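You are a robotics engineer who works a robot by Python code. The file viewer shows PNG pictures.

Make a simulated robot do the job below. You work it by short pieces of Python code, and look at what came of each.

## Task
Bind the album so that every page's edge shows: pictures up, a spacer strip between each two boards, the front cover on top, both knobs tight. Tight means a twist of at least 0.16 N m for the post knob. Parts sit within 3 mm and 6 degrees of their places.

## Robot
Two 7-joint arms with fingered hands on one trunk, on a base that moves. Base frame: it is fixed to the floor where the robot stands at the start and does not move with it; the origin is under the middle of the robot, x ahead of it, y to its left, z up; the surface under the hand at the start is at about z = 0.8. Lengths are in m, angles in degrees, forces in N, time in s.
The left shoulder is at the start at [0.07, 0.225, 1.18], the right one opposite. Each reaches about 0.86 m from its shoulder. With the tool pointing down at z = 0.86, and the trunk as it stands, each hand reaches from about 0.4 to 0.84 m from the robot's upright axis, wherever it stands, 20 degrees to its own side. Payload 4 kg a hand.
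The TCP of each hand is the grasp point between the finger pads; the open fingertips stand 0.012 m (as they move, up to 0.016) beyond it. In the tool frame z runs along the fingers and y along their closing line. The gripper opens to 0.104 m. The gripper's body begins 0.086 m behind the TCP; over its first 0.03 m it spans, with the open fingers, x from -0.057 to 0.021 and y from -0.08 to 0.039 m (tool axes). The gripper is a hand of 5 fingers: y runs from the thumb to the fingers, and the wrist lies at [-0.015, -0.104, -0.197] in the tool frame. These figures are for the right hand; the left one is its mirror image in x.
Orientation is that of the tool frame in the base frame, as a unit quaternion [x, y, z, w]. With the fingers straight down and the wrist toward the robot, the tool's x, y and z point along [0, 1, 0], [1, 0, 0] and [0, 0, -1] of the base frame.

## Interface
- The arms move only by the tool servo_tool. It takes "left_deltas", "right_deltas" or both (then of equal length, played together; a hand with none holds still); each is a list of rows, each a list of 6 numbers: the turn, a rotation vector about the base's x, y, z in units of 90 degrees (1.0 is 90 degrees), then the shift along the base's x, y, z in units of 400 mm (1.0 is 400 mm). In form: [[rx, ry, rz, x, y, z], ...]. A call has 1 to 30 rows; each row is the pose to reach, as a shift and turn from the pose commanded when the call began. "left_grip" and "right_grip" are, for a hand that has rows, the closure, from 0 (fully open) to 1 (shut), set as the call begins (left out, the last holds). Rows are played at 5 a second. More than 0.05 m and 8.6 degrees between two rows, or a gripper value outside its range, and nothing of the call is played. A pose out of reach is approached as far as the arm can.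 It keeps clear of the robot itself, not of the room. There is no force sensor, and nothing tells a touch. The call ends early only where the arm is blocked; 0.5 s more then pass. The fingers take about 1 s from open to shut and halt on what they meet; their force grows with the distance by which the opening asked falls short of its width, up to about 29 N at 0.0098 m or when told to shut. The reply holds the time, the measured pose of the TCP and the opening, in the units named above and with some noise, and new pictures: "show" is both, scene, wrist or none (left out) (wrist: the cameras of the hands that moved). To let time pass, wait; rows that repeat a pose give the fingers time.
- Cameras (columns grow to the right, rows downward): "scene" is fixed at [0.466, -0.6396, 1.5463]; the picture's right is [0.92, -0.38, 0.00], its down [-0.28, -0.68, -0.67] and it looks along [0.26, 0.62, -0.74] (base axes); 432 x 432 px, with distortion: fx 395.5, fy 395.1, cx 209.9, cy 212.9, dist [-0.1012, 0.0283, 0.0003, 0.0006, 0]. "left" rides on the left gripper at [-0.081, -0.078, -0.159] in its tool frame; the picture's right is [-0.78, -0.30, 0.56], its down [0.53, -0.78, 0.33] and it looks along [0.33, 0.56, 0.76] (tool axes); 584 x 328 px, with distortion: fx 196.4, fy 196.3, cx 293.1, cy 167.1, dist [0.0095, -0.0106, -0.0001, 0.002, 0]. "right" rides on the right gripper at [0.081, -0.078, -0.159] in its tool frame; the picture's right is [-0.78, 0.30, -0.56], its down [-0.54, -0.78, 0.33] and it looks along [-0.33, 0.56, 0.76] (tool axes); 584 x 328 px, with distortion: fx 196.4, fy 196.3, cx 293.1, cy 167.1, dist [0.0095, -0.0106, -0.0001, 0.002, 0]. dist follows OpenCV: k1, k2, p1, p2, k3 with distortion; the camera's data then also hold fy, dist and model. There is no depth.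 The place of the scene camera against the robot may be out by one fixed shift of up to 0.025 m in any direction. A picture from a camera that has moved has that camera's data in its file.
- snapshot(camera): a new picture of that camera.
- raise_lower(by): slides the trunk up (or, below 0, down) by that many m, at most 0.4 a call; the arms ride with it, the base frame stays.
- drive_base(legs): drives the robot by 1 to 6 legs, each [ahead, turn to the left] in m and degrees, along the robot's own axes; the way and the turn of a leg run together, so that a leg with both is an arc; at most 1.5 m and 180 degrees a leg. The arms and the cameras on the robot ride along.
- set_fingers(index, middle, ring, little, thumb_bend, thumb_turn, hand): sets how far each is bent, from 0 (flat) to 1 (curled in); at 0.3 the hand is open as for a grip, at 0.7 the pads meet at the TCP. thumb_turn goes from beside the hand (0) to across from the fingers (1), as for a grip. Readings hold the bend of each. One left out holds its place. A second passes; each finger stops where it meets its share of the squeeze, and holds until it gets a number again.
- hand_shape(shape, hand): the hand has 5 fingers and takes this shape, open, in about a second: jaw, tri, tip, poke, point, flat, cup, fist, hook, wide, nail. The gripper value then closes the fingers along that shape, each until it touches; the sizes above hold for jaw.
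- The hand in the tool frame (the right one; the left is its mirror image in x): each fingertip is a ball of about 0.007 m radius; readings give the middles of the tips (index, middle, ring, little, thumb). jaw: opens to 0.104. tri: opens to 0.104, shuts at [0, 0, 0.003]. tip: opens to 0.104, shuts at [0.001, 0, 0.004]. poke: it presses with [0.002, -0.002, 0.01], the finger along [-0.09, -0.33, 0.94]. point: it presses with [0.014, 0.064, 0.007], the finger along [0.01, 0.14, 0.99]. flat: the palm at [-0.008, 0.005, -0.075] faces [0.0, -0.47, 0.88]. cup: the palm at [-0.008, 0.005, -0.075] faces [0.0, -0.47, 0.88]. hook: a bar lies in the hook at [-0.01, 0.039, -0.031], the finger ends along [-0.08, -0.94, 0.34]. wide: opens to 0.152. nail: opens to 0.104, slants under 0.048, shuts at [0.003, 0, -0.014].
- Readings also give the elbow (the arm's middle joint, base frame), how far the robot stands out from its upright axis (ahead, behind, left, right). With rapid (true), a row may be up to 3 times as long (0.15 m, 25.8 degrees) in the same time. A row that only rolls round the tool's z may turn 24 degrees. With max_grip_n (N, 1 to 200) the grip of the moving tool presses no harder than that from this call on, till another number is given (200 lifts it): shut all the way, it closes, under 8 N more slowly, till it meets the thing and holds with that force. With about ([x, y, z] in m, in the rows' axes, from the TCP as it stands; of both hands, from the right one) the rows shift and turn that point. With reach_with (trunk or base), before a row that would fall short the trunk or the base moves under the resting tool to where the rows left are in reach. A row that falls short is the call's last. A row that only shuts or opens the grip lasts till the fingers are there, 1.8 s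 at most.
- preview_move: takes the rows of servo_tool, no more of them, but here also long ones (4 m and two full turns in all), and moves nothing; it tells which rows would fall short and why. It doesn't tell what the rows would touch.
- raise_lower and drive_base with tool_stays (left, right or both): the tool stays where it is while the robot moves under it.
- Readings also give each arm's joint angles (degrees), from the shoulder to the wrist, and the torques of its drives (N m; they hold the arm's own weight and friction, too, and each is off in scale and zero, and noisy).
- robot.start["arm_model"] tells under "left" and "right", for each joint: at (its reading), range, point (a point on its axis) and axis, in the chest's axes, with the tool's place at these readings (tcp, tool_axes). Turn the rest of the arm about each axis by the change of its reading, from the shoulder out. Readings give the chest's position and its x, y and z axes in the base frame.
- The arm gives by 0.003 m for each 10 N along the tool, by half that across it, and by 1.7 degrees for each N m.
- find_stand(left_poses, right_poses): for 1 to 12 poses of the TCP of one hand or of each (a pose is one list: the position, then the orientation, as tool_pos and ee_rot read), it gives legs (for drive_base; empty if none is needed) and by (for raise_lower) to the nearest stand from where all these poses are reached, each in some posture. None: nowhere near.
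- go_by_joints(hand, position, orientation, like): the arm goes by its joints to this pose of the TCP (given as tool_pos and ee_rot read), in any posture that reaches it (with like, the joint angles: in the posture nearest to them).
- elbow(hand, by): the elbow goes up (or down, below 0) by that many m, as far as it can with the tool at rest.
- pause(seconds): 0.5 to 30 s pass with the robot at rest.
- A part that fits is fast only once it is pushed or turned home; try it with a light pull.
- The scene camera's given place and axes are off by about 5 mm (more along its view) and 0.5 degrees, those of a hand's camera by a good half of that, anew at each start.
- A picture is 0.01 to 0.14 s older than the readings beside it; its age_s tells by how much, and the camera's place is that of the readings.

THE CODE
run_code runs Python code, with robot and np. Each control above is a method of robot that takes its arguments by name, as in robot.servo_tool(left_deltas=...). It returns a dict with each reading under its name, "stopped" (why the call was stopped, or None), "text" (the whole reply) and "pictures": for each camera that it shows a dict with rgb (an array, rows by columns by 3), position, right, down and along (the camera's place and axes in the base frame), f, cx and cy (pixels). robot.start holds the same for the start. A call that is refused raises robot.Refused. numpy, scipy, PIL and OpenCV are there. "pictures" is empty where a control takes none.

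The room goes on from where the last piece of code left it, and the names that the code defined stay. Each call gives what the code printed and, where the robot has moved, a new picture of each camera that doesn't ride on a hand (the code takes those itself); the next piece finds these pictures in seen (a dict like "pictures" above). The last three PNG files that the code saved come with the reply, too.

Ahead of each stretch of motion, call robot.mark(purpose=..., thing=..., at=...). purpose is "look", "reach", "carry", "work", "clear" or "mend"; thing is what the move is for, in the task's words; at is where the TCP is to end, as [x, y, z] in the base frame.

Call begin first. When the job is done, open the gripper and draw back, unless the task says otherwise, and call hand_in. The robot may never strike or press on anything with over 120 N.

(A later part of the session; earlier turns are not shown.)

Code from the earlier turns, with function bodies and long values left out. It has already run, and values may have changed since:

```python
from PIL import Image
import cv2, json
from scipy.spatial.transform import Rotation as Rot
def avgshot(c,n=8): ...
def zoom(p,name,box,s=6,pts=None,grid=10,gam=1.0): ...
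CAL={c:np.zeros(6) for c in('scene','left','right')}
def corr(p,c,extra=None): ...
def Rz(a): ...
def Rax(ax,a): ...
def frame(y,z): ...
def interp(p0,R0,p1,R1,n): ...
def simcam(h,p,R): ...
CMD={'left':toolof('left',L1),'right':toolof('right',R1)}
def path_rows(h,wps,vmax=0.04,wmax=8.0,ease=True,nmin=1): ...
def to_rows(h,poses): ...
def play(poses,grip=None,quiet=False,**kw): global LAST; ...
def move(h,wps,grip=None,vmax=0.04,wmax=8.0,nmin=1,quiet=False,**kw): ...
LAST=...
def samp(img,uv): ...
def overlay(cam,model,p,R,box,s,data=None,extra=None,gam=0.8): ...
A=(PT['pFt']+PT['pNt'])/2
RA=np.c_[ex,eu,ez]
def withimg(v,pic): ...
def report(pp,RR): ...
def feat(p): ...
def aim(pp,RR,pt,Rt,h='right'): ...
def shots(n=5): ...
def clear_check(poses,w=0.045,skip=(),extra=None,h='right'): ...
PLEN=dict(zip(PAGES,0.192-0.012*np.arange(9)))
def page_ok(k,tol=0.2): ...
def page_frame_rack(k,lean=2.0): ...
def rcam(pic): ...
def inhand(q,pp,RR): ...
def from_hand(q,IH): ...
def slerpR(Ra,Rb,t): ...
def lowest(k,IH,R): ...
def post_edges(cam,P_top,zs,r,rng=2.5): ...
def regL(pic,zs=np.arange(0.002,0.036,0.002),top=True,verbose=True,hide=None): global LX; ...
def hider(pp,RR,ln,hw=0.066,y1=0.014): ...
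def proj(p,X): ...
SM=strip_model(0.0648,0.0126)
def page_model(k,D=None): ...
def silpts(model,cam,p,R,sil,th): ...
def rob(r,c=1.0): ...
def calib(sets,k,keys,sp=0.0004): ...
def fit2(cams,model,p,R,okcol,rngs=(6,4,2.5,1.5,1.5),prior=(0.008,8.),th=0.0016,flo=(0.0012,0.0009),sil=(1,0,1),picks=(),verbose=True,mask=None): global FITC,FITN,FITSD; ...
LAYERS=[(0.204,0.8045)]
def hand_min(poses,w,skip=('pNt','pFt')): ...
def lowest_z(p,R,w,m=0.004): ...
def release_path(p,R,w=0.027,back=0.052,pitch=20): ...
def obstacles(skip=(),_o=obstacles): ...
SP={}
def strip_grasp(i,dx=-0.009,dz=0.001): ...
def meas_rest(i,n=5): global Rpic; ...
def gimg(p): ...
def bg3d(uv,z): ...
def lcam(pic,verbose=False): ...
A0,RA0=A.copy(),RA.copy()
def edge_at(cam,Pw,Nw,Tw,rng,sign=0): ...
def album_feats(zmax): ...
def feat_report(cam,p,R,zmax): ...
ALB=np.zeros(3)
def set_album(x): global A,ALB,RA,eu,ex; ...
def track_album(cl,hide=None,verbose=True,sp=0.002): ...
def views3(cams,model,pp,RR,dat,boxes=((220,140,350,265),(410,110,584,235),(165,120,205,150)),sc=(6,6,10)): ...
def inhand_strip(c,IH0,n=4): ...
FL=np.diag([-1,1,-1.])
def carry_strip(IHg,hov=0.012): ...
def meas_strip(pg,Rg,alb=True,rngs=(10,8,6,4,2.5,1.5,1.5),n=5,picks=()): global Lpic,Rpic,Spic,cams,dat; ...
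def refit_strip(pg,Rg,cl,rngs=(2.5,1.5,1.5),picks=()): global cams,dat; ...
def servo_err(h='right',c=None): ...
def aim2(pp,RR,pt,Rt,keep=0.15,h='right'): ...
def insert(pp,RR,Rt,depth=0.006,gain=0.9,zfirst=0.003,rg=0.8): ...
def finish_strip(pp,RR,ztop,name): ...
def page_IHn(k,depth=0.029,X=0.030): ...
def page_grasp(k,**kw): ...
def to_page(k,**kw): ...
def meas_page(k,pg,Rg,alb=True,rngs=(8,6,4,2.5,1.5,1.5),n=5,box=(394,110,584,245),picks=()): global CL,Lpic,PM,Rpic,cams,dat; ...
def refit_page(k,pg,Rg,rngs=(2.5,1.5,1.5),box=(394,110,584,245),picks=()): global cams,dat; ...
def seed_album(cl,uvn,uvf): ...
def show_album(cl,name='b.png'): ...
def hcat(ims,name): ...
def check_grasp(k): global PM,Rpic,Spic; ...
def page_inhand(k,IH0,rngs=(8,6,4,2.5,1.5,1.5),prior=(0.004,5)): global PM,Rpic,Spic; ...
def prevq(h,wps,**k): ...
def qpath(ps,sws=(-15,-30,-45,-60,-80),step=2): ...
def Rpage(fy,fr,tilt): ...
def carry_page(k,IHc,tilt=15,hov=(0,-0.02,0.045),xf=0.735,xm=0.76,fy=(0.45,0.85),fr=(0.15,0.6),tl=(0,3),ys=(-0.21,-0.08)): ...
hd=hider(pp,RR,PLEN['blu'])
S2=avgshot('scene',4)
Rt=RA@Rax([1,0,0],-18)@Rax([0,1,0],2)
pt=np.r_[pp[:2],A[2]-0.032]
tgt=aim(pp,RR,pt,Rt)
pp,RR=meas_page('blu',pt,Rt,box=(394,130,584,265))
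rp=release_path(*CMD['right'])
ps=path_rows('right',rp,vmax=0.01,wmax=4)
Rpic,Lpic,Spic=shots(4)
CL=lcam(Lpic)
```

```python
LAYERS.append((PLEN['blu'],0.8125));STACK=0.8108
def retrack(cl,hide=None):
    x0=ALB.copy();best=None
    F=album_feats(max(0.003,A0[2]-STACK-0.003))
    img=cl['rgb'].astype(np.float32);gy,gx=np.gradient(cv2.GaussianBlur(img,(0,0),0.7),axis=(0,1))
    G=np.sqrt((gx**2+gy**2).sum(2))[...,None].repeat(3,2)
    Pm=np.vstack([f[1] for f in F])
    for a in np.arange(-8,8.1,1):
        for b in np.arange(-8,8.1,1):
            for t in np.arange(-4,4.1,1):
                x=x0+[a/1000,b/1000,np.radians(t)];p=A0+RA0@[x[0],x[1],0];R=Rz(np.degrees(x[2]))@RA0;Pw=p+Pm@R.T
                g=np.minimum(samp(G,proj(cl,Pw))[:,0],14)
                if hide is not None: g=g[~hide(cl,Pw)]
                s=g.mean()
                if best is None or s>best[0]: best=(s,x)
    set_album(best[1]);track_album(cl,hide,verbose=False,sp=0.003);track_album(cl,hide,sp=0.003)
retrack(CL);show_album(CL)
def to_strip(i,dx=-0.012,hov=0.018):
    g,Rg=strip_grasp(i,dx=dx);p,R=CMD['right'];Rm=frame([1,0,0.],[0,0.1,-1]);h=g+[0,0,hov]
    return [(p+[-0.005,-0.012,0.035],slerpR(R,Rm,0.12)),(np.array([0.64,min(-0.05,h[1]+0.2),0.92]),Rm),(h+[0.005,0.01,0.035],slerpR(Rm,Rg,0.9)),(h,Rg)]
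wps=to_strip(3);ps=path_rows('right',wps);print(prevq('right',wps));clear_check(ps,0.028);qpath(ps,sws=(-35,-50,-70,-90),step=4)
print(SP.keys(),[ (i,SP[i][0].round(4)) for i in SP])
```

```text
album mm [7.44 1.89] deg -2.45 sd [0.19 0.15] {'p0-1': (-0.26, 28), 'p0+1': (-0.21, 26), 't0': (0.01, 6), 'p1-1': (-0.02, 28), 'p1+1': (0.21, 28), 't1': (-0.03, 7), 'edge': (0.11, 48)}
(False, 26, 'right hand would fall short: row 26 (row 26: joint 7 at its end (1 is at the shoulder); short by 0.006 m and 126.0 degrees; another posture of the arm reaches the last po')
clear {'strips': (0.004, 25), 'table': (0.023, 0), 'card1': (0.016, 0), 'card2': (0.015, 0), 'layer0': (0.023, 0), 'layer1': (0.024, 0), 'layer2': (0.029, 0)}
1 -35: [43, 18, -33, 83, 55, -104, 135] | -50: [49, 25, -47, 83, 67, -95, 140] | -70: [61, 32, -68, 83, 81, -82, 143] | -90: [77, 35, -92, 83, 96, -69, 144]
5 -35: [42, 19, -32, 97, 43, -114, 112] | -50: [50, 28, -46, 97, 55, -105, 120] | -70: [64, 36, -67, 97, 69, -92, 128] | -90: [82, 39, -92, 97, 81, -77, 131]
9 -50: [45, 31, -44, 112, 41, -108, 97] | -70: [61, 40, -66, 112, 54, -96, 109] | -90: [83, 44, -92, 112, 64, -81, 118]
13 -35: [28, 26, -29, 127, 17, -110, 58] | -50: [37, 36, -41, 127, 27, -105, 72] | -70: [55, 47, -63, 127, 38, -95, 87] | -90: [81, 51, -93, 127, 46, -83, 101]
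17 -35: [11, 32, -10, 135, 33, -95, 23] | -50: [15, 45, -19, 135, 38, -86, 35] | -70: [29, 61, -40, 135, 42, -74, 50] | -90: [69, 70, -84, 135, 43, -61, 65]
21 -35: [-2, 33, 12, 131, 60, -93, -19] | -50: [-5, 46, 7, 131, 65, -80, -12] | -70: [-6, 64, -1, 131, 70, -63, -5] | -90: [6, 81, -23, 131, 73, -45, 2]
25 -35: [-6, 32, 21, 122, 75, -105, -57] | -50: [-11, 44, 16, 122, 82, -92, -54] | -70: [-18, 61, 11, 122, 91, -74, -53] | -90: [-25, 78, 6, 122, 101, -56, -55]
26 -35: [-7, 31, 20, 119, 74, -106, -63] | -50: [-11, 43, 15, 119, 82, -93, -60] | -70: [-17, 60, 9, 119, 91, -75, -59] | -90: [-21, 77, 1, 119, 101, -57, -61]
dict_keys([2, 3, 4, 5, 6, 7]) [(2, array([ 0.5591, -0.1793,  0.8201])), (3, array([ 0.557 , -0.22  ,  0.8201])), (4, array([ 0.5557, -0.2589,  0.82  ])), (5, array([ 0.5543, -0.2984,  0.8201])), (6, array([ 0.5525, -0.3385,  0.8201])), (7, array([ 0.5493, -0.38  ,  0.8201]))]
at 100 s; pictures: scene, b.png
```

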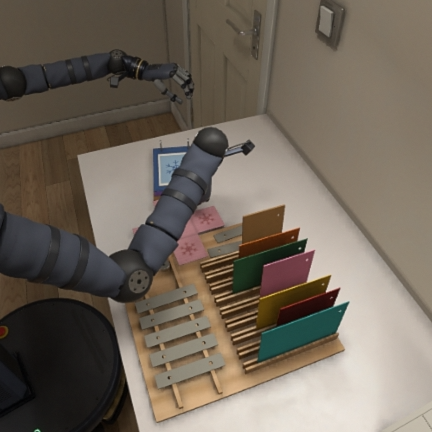

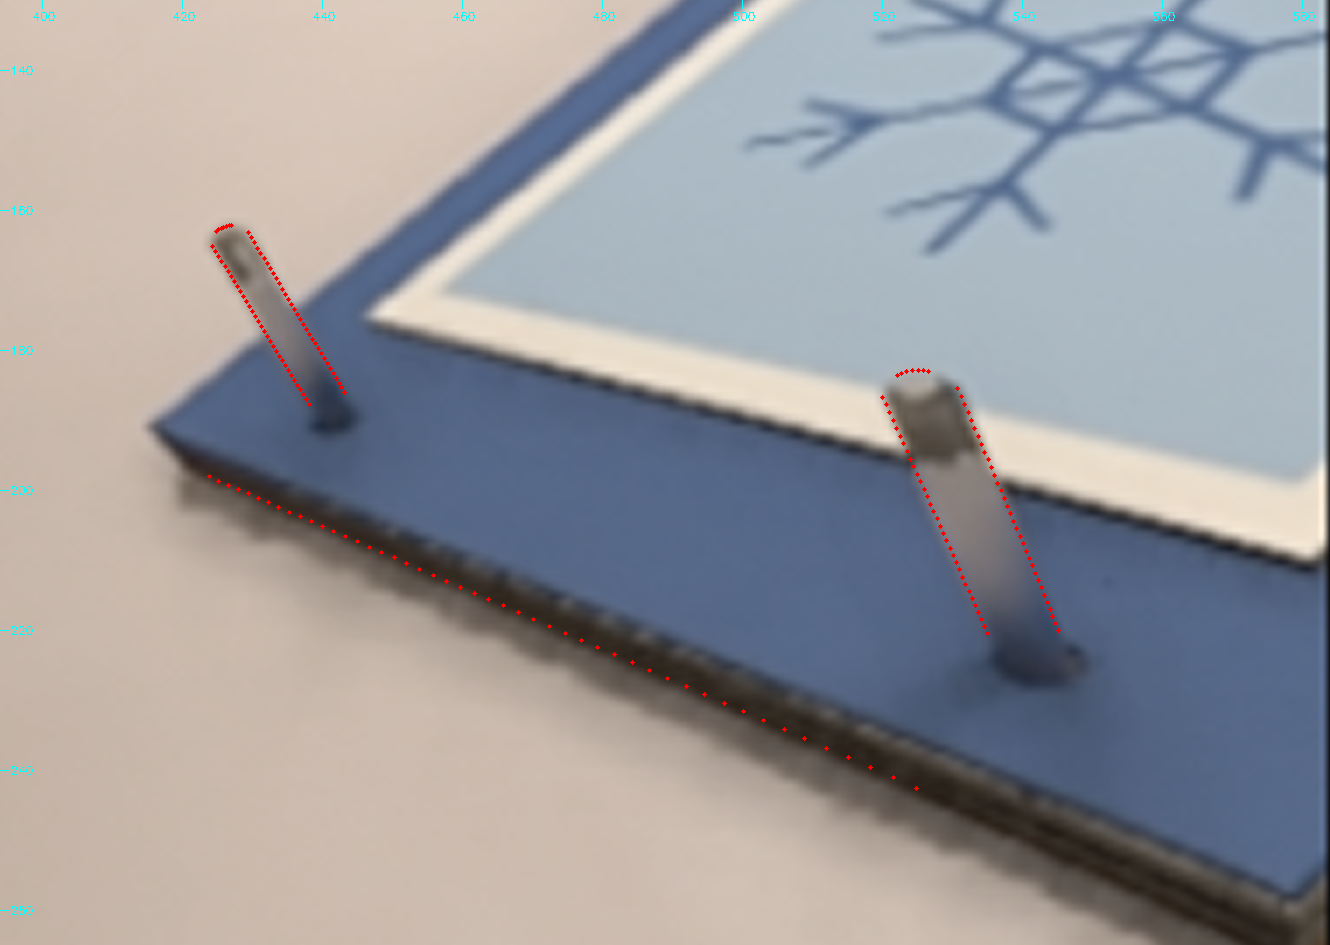

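```python
print(np.round(np.array(to_rows('right',ps))[-4:,:3]*90,1))
def to_rows(h,poses):
    p0,R0=CMD[h];out=[];last=np.zeros(3)
    for p,R in poses:
        v=Rot.from_matrix(R@R0.T).as_rotvec();a=np.linalg.norm(v)
        if a>1e-6:
            v2=v*(1-2*np.pi/a)
            if np.linalg.norm(v2-last)<np.linalg.norm(v-last): v=v2
        last=v;out.append(np.r_[v/(np.pi/2),(np.array(p)-p0)/0.4].tolist())
    return out
print(np.round(np.array(to_rows('right',ps))[-4:,:3]*90,1));print(prevq('right',wps))
```

```text
[[  -0.9  -79.7  143.7]
 [   4.   -82.   150.3]
 [   9.3  -84.1  156.8]
 [ -11.8   83.6 -157.1]]
[[ -0.9 -79.7 143.7]
 [  4.  -82.  150.3]
 [  9.3 -84.1 156.8]
 [ 12.1 -85.1 160. ]]
(True, 26, 'every row is in reach')
at 100 s; pictures: scene
```

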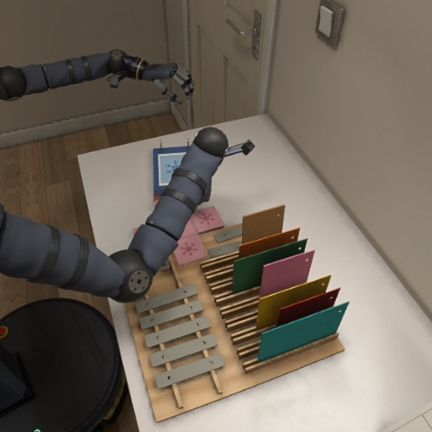

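```python
robot.mark(purpose='reach',thing='spacer strip 3',at=strip_grasp(3,dx=-0.012)[0].tolist())
r=move('right',wps,grip=0.74)
out,c=meas_rest(3)
```

```text
t 105.5 stopped=None
 right p=[ 0.5442 -0.2189  0.8396] dp=[-0.8  0.9  0.5] dR=[ 0.23 -0.   -0.08] w=0.0286 q=[41.1, 89.5, -69.4, 120.0, 111.7, -43.4, -65.8] elbow=[0.343, -0.51, 1.165]
3 inl [86] vs map [ 0.5 -1.6  0. ] in tool [-13.7  -1.4  19.6] yaw -0.3
4 inl [138] vs map [ 0.7 -1.5  0. ] in tool [-13.4 -40.2  19.5] yaw 1.1
tool - cmd [-1.1 -0.2  0.6]
at 105 s; pictures: scene, a.png
```

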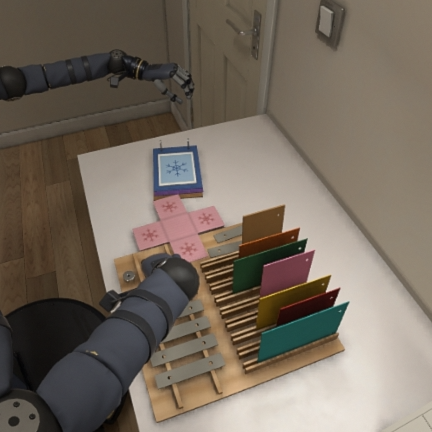

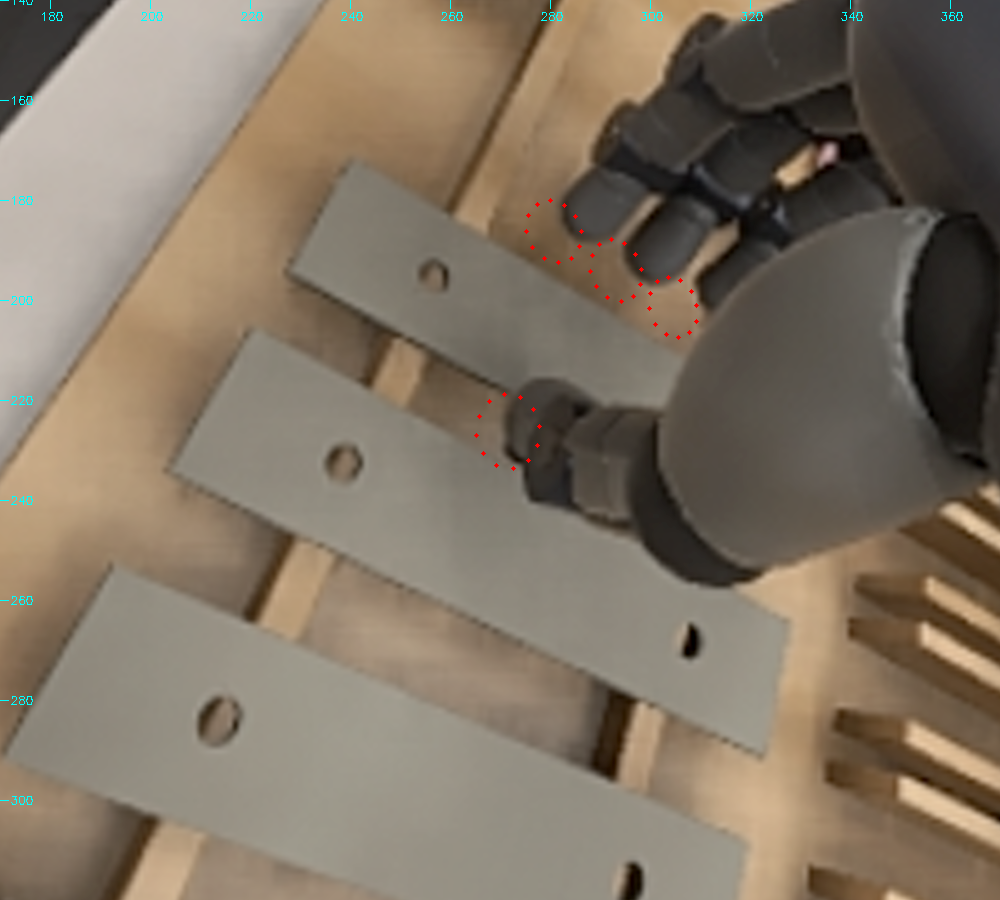

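```python
def grab_strip(i,out,c,zt=0.002):
    ih=inhand(c,*out[i]);p,R=CMD['right'];th=LAST['right_fingertips'][4][1]
    if i+1 in out: gap=(ih[0][1]+inhand(c,*out[i+1])[0][1])/2;dy=gap-th
    else: dy=ih[0][1]+0.002
    print('shift y %.1f'%(dy*1000))
    move('right',[(p+R@[0,dy,ih[0][2]-zt],R)],vmax=0.012,quiet=True)
    robot.mark(purpose='carry',thing='spacer strip %d'%i,at=A.tolist())
    r=play({'right':[CMD['right']]},{'right':1.0},max_grip_n=8);print(r['right_fingertips'])
    global Rpic
    Rpic=avgshot('right',4);c=rcam(Rpic)
    IHg=(np.array([ih[0][0],-0.002,0.0025]),FL@Rot.from_rotvec(np.radians([0,2,-5])).as_matrix())
    IH=inhand_strip(c,IHg);print('in hand',(IH[0]*1000).round(1),np.degrees(Rot.from_matrix(FL.T@IH[1]).as_rotvec()).round(1))
    Image.fromarray(overlay(c,SM,*from_hand(c,IH),(170,140,370,320),5)).save('a.png')
    return IH
IHg=grab_strip(3,out,c)
```

```text
shift y 0.5
t 107.5 stopped=None
 right p=[ 0.5435 -0.2196  0.8216] dp=[-1.6 -0.3  0.2] dR=[ 0.23 -0.12 -0.19] w=0.0223 q=[39.6, 88.0, -70.5, 118.4, 110.9, -41.6, -67.0] elbow=[0.35, -0.5097, 1.1571]
[[0.0062, 0.0193, 0.0043], [-0.0114, 0.0182, 0.0047], [-0.0284, 0.0169, 0.0003], [-0.0422, 0.0161, -0.0135], [0.0014, -0.0184, 0.0025]]
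fit n [92] inl [82] sd mm [0.44 0.53 1.03] deg [1.44 0.95 0.52] rcam [-0.  0. -0.]
in hand [-15.1   0.8   4.6] [-1.4 -0.9 -6. ]
at 107 s; pictures: scene, a.png
```

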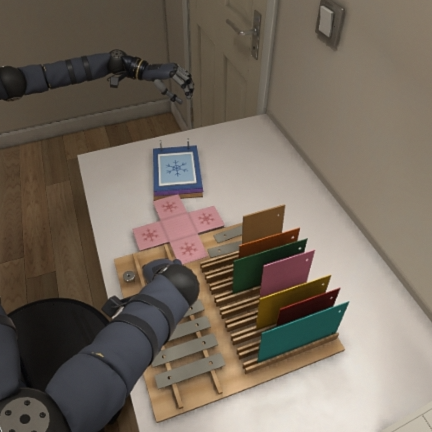

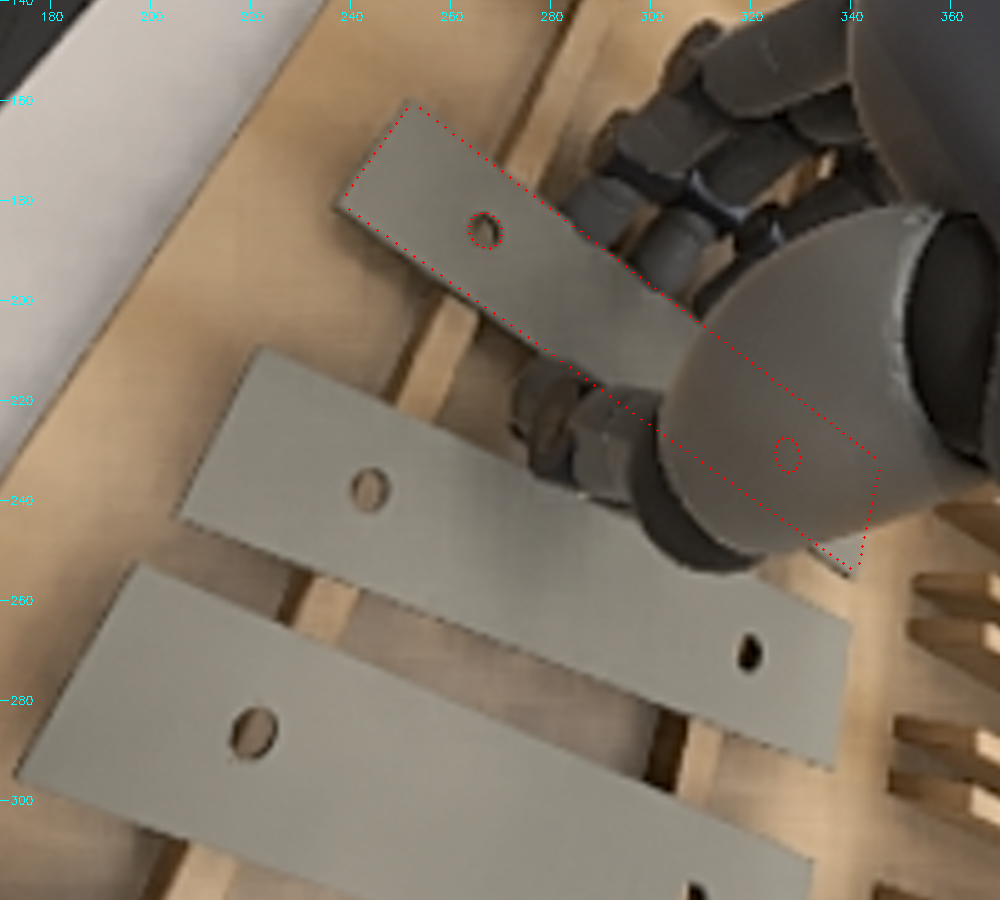

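```python
def fixz(IH,z=0.0025):
    c0=corr(simcam('right',np.zeros(3),np.eye(3)),CAL['right'])['position'];v=IH[0]-c0;return c0+v*(z-c0[2])/v[2],IH[1]
IHg=fixz(IHg);print(IHg[0])
ps=carry_strip(IHg,hov=0.014)
r=robot.preview_move(right_deltas=to_rows('right',ps));print(len(ps),r['text'].split('\n')[0])
if 'short' not in r['text']:
    r=play({'right':ps})
    pp,RR=meas_strip(A+[0,0,.014],RA)
```

```text
[-0.0139 -0.0002  0.0025]
clear {'strips': (0.037, 0), 'pNt': (0.024, 12), 'pFt': (0.024, 13), 'layer2': (0.039, 13)}
17 every row is in reach
t 111.5 stopped=None
 right p=[0.7238 0.246  0.8647] dp=[ 0.5 -0.   0.4] dR=[0.21 0.25 0.14] w=0.0211 q=[67.5, 3.7, -71.6, 58.2, 76.1, -55.2, -21.0] elbow=[0.5616, -0.1293, 1.0599]
album mm [7.16 1.84] deg -2.71 sd [0.2  0.17] {'p0-1': (-0.29, 15), 'p0+1': (-0.24, 12), 'p1-1': (1.26, 5), 'p1+1': (-0.96, 9), 'edge': (-0.11, 42)}
fit n [99, 86, 40] inl [74, 71, 38] sd mm [0.23 0.45 0.37] deg [0.49 0.27 0.19] rcam [-0.4 -0.2  0.4]
near hole [ 0.55 -1.45 15.38] far hole [ 0.47  0.36 12.26] rot deg (about ex,u,z) [-1.1   2.22  1.32]
at 111 s; pictures: scene, a.png
```

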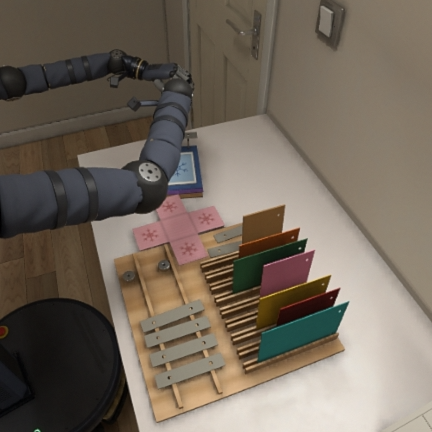

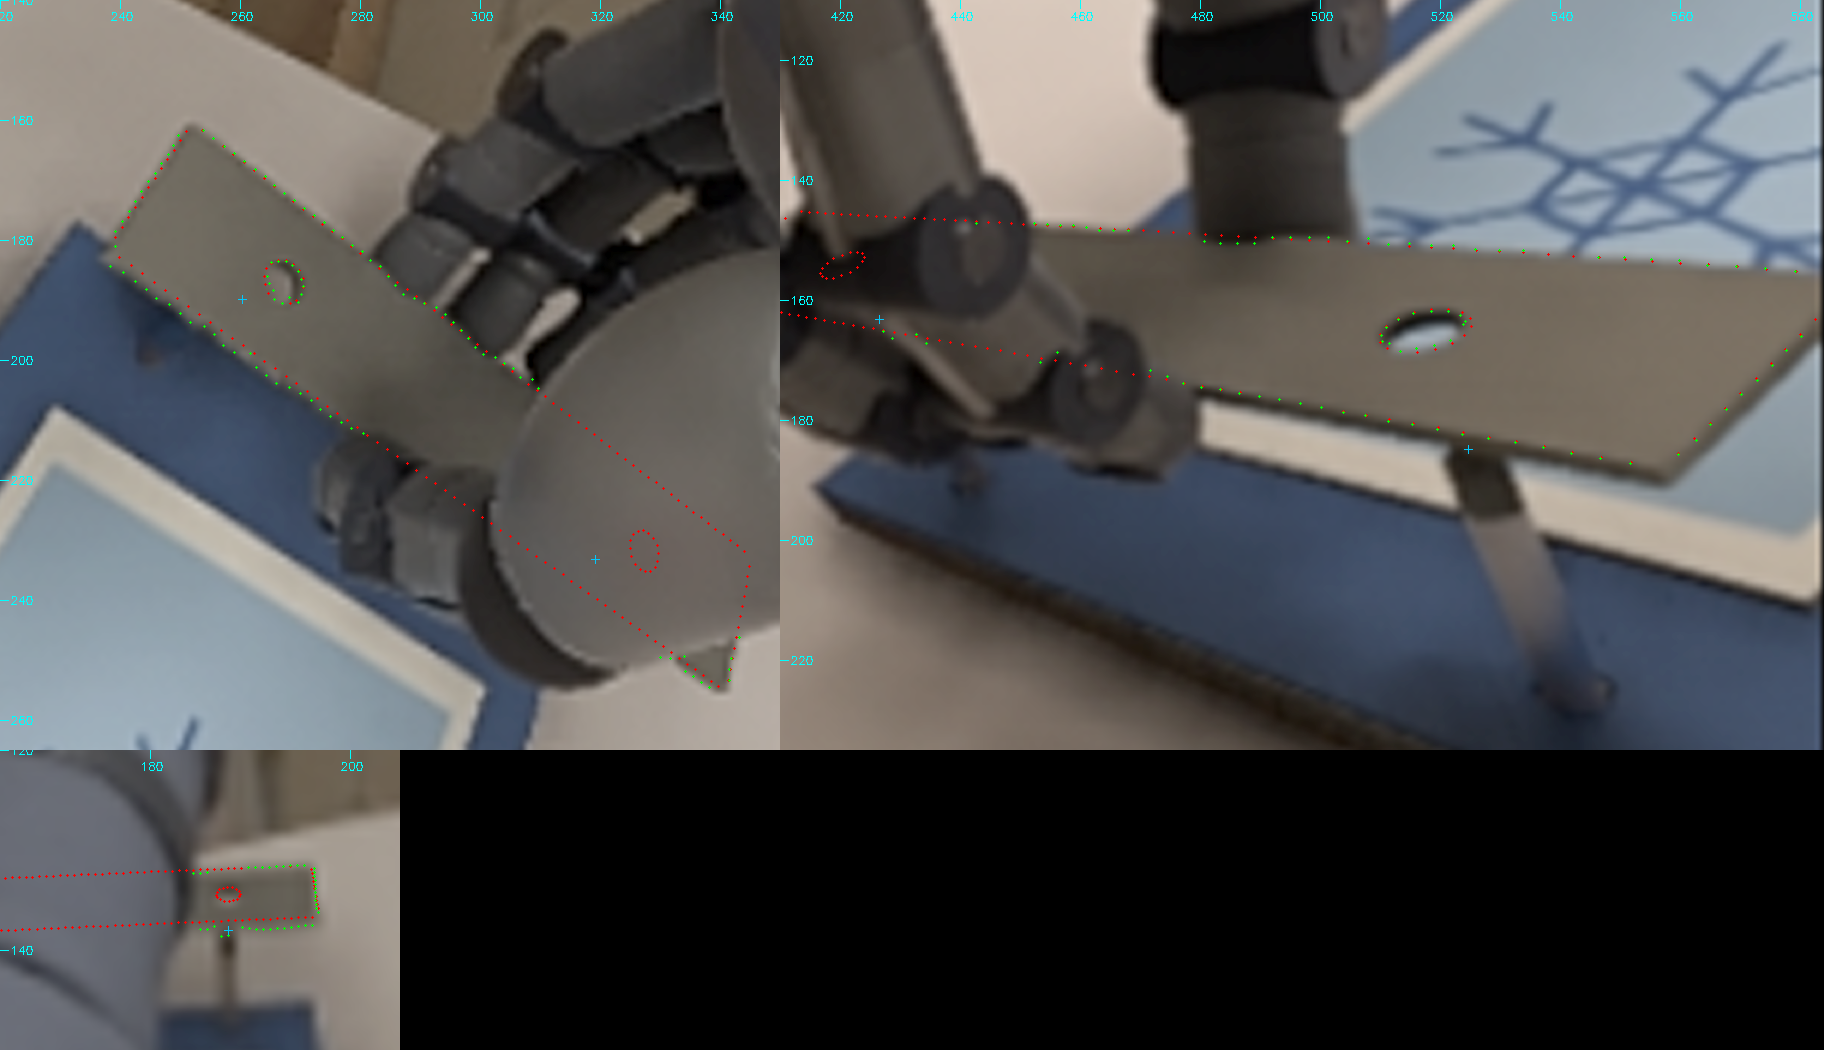

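```python
set_album([0.0073,0.00187,np.radians(-2.5)])
def approach(pp,RR,Rt,z1,z0=None,vmax=0.005):
    z0=z0 if z0 is not None else min(pp[2]-A[2]-0.003,z1+0.008)
    b=aim(pp,RR,A+[0,0,z1],Rt);a=(b[0]+[0,0,z0-z1],b[1]);p,R=CMD['right']
    n=int(np.ceil(max(np.linalg.norm(a[0]-p)/0.015,np.degrees(Rot.from_matrix(a[1]@R.T).magnitude())/4)))
    return play({'right':interp(p,R,*a,n)+interp(*a,*b,2)})
r=approach(pp,RR,RA,0.0042)
pp,RR=meas_strip(A+[0,0,.0042],RA,alb=False,rngs=(6,4,2.5,1.5,1.5))
```

```text
t 112.5 stopped=None
 right p=[0.7226 0.2475 0.8551] dp=[-0.5  0.6  1. ] dR=[ 0.09 -0.19 -0.06] w=0.0211 q=[66.3, 4.6, -73.2, 61.2, 71.5, -52.2, -17.1] elbow=[0.5609, -0.1379, 1.0521]
fit n [98, 82, 54] inl [82, 73, 47] sd mm [0.22 0.42 0.36] deg [0.56 0.29 0.2 ] rcam [ 0.7 -0.4  0.2]
near hole [-0.69  0.68  4.24] far hole [-0.69  0.48  5.2 ] rot deg (about ex,u,z) [ 0.44 -0.69 -0.14]
at 112 s; pictures: scene, a.png
```

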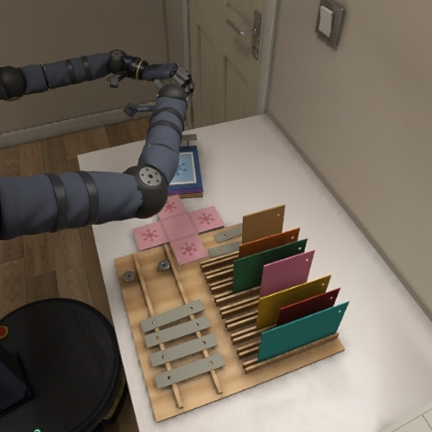

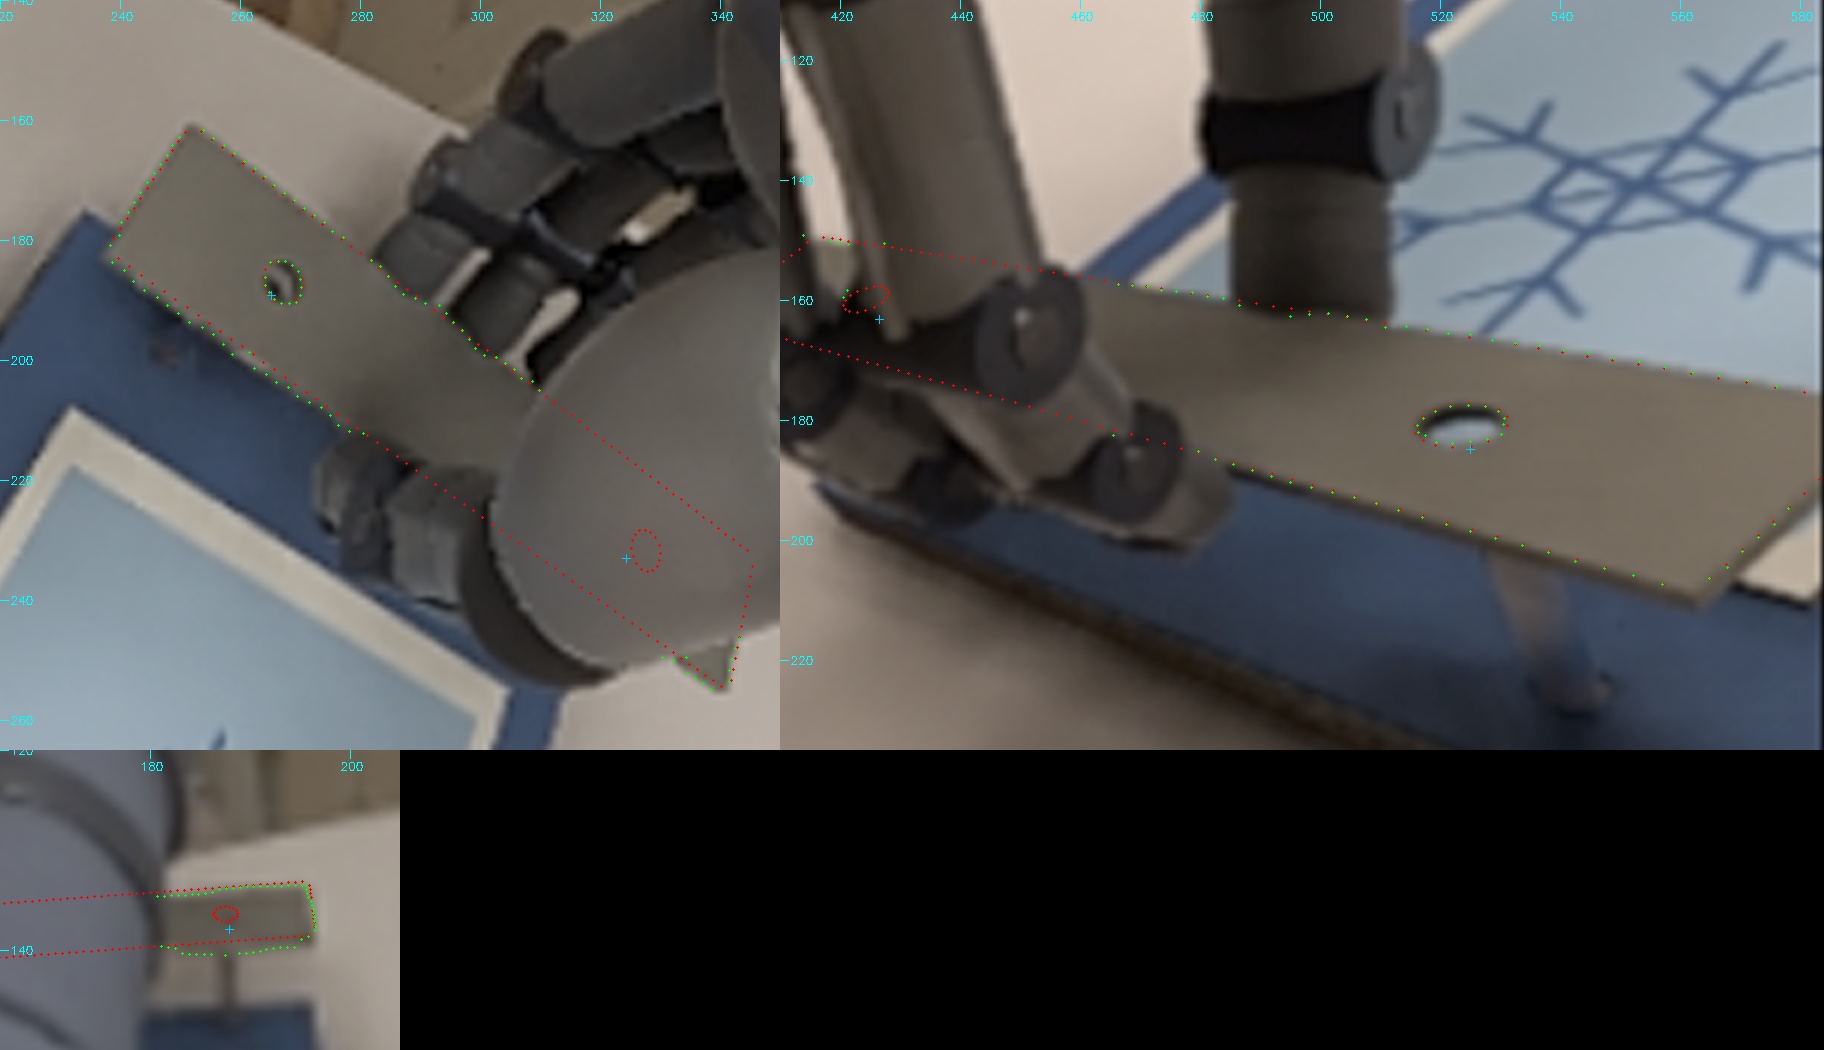

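```python
r=insert(pp,RR,RA,depth=0.006,gain=0.8,zfirst=0.0035)
pp,RR=meas_strip(A+[0,0,-.006],RA,alb=False,rngs=(6,4,2.5,1.5,1.5))
```

```text
t 113.8 stopped=None
 right p=[0.7232 0.2475 0.8432] dp=[-0.3  1.2 -0.4] dR=[-0.11 -0.09 -0.06] w=0.0218 q=[65.6, 4.0, -73.0, 59.3, 72.1, -51.9, -18.7] elbow=[0.558, -0.133, 1.0504]
fit n [95, 84, 48] inl [72, 68, 43] sd mm [0.23 0.42 0.38] deg [0.58 0.27 0.18] rcam [0.6 0.5 0.6]
near hole [ 1.8  -0.91 -6.21] far hole [ 1.8  -1.37 -7.16] rot deg (about ex,u,z) [-2.07  0.69 -0.32]
at 114 s; pictures: scene, a.png
```

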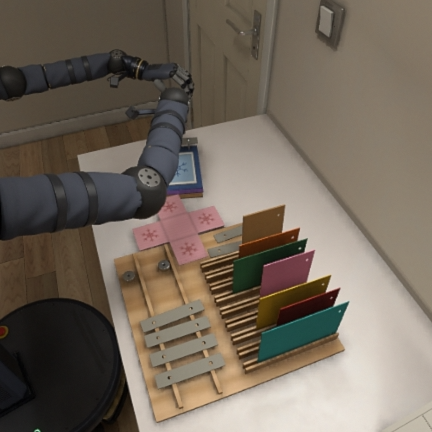

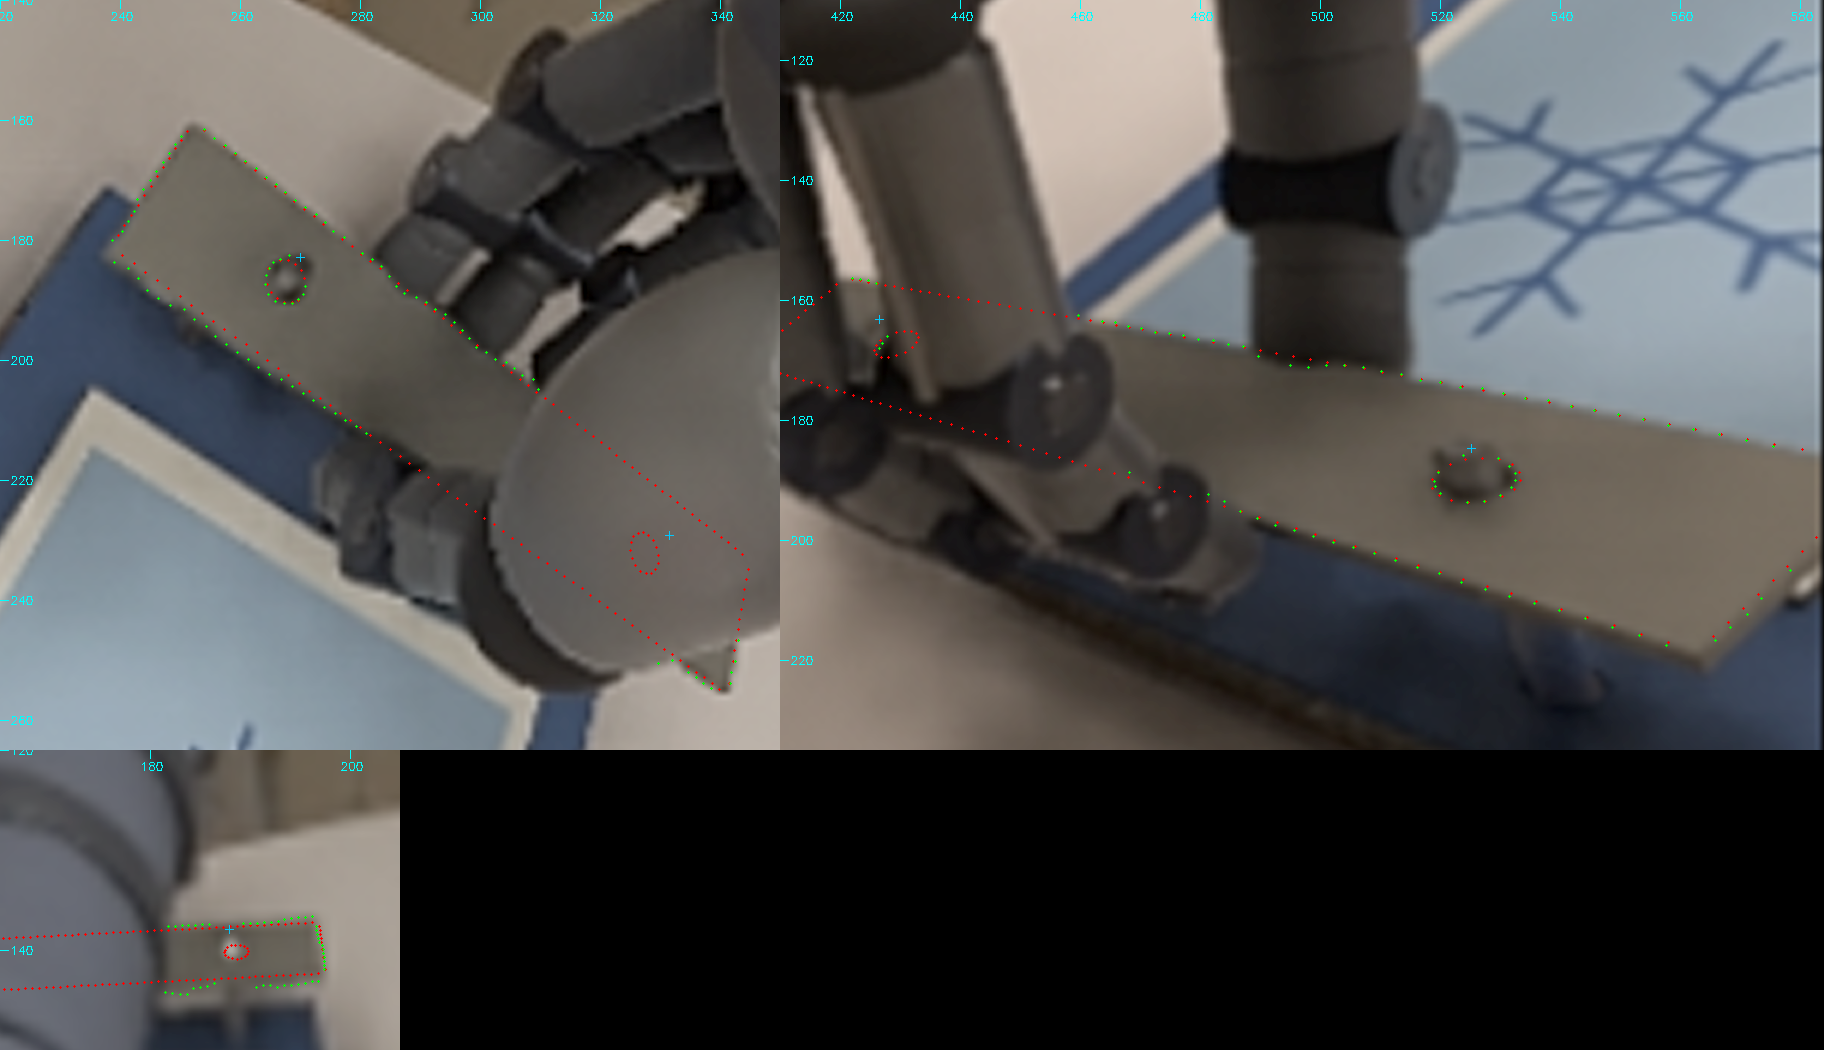

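```python
r=finish_strip(pp,RR,LAYERS[-1][1]+0.0105,'spacer strip 3');STACK=0.8131
Rpic,Lpic,Spic=shots(3);CL=lcam(Lpic)
hcat([zoom(Rpic,None,(190,130,370,295),5,gam=.8,grid=20),zoom(Lpic,None,(394,100,584,265),5,gam=.8,grid=20)],'a.png')
wps=to_page('te');ps=path_rows('right',wps);print(prevq('right',wps));clear_check(ps,0.036,skip=('te',));print([w[0].round(3) for w in wps])
```

```text
t 116.0 stopped=None
 right p=[0.724  0.2484 0.8251] dp=[ 1.2  1.3 -0.5] dR=[-0.11 -0.09 -0.17] w=0.0385 q=[64.1, 3.0, -73.2, 57.0, 71.9, -50.4, -20.4] elbow=[0.5537, -0.1293, 1.038]
(True, 27, 'every row is in reach')
clear {'ye': (0.017, 26), 're': (0.006, 26), 'slots': (0.038, 26), 'table': (0.032, 0), 'pNt': (0.027, 0), 'pFt': (0.021, 0), 'layer0': (0.028, 0), 'layer1': (0.024, 0), 'layer2': (0.02, 0)}
[array([0.723, 0.247, 0.872]), array([0.718, 0.207, 0.907]), array([0.7 , 0.05, 0.99]), array([ 0.7  , -0.331,  1.025]), array([ 0.684, -0.416,  1.012]), array([ 0.672, -0.415,  0.936]), array([ 0.696, -0.416,  0.903])]
at 116 s; pictures: scene, a.png
```

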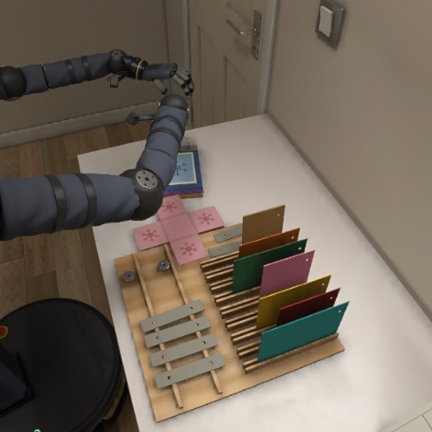

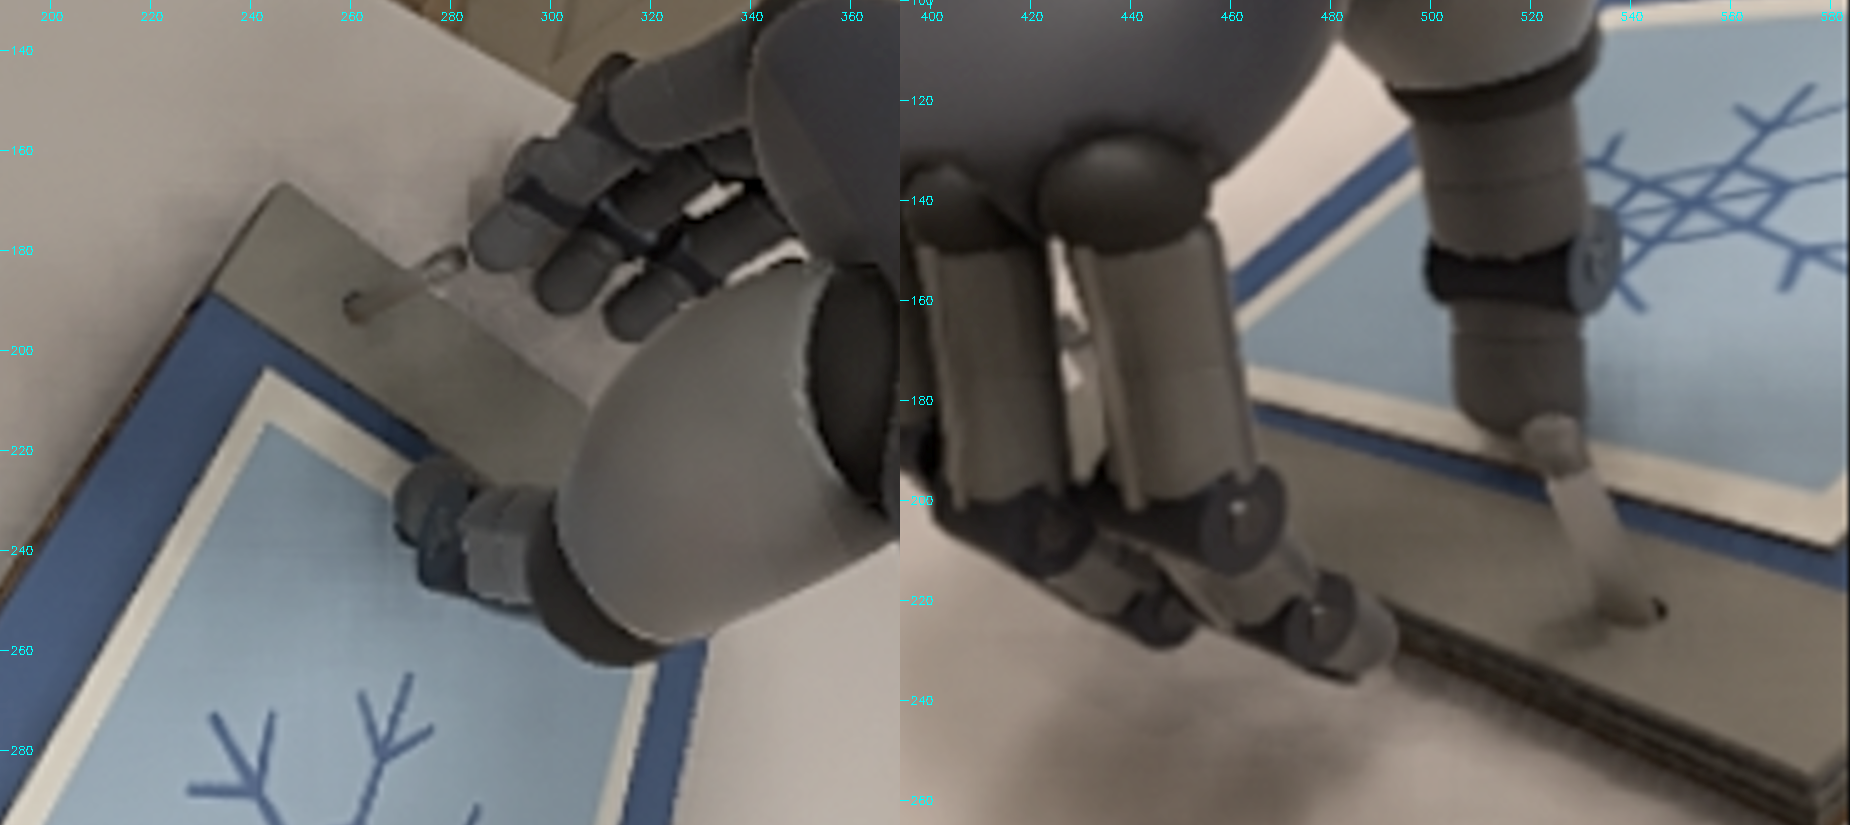

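```python
def reach_page(k,name,grip=0.68,**kw):
    wps=to_page(k,**kw);sv=CMD['right'];ps=path_rows('right',wps)
    # slower last stretch
    ps=ps[:-2]+interp(*ps[-3],*ps[-1],4) if len(ps)<=28 else ps
    robot.mark(purpose='reach',thing=name,at=wps[-1][0].tolist())
    return play({'right':ps},{'right':grip})
s=withimg('S',Spic);pp,RR=page_frame_rack('te');p2,R2,d=fit2([s],page_model('te'),pp,RR,page_ok('te'),rngs=(2.5,1.5),prior=(0.002,1.5),flo=(1e-5,1e-6));print((p2-pp)*1000)
if np.linalg.norm(p2-pp)<0.003:
    r=reach_page('te','teal page')
    p2,R2=check_grasp('te')
    CL=lcam(avgshot('left',5));retrack(CL)
```

```text
fit n [181] inl [156] sd mm [0.99 0.72 1.8 ] deg [0.33 0.83 0.38] rcam [-0.  0. -0.]
[2.5176 1.203  1.1024]
at 116 s; pictures: none, as the robot has not moved
```

```python
wps=to_page('te')
robot.mark(purpose='reach',thing='teal page',at=wps[-1][0].tolist())
r=move('right',wps[:-1],grip=0.68)
p2,R2=check_grasp('te')
CL=lcam(avgshot('left',5));retrack(CL)
```

```text
t 122.4 stopped=None
 right p=[ 0.672  -0.4148  0.9376] dp=[-0.4 -0.1  1.9] dR=[-0.15 -0.1   0.17] w=0.0325 q=[-24.2, 61.4, -5.9, 125.0, -32.4, -91.5, 167.6] elbow=[0.2708, -0.4854, 1.0237]
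fit n [84] inl [82] sd mm [1.12 0.55 0.81] deg [0.29 0.32 0.27] rcam [ 0. -0. -0.]
vs map [ 0.6 -0.1 -0.4] [-1.   0.3 -0.2]
tips in page (x up, from free end, off face) mm
 [[ 73.    7.9 -27.1]
 [ 58.    2.  -31. ]
 [ 44.2  -7.3 -32.3]
 [ 34.3 -24.4 -33.1]
 [ 60.6   8.7  18.2]]
album mm [7.75 1.82] deg -2.65 sd [0.19 0.16] {'p0-1': (-0.17, 23), 'p0+1': (-0.07, 28), 't0': (0.13, 3), 'p1-1': (-0.1, 27), 'p1+1': (0.06, 29), 't1': (-0.01, 7), 'edge': (0.17, 48)}
at 122 s; pictures: scene, a.png
```

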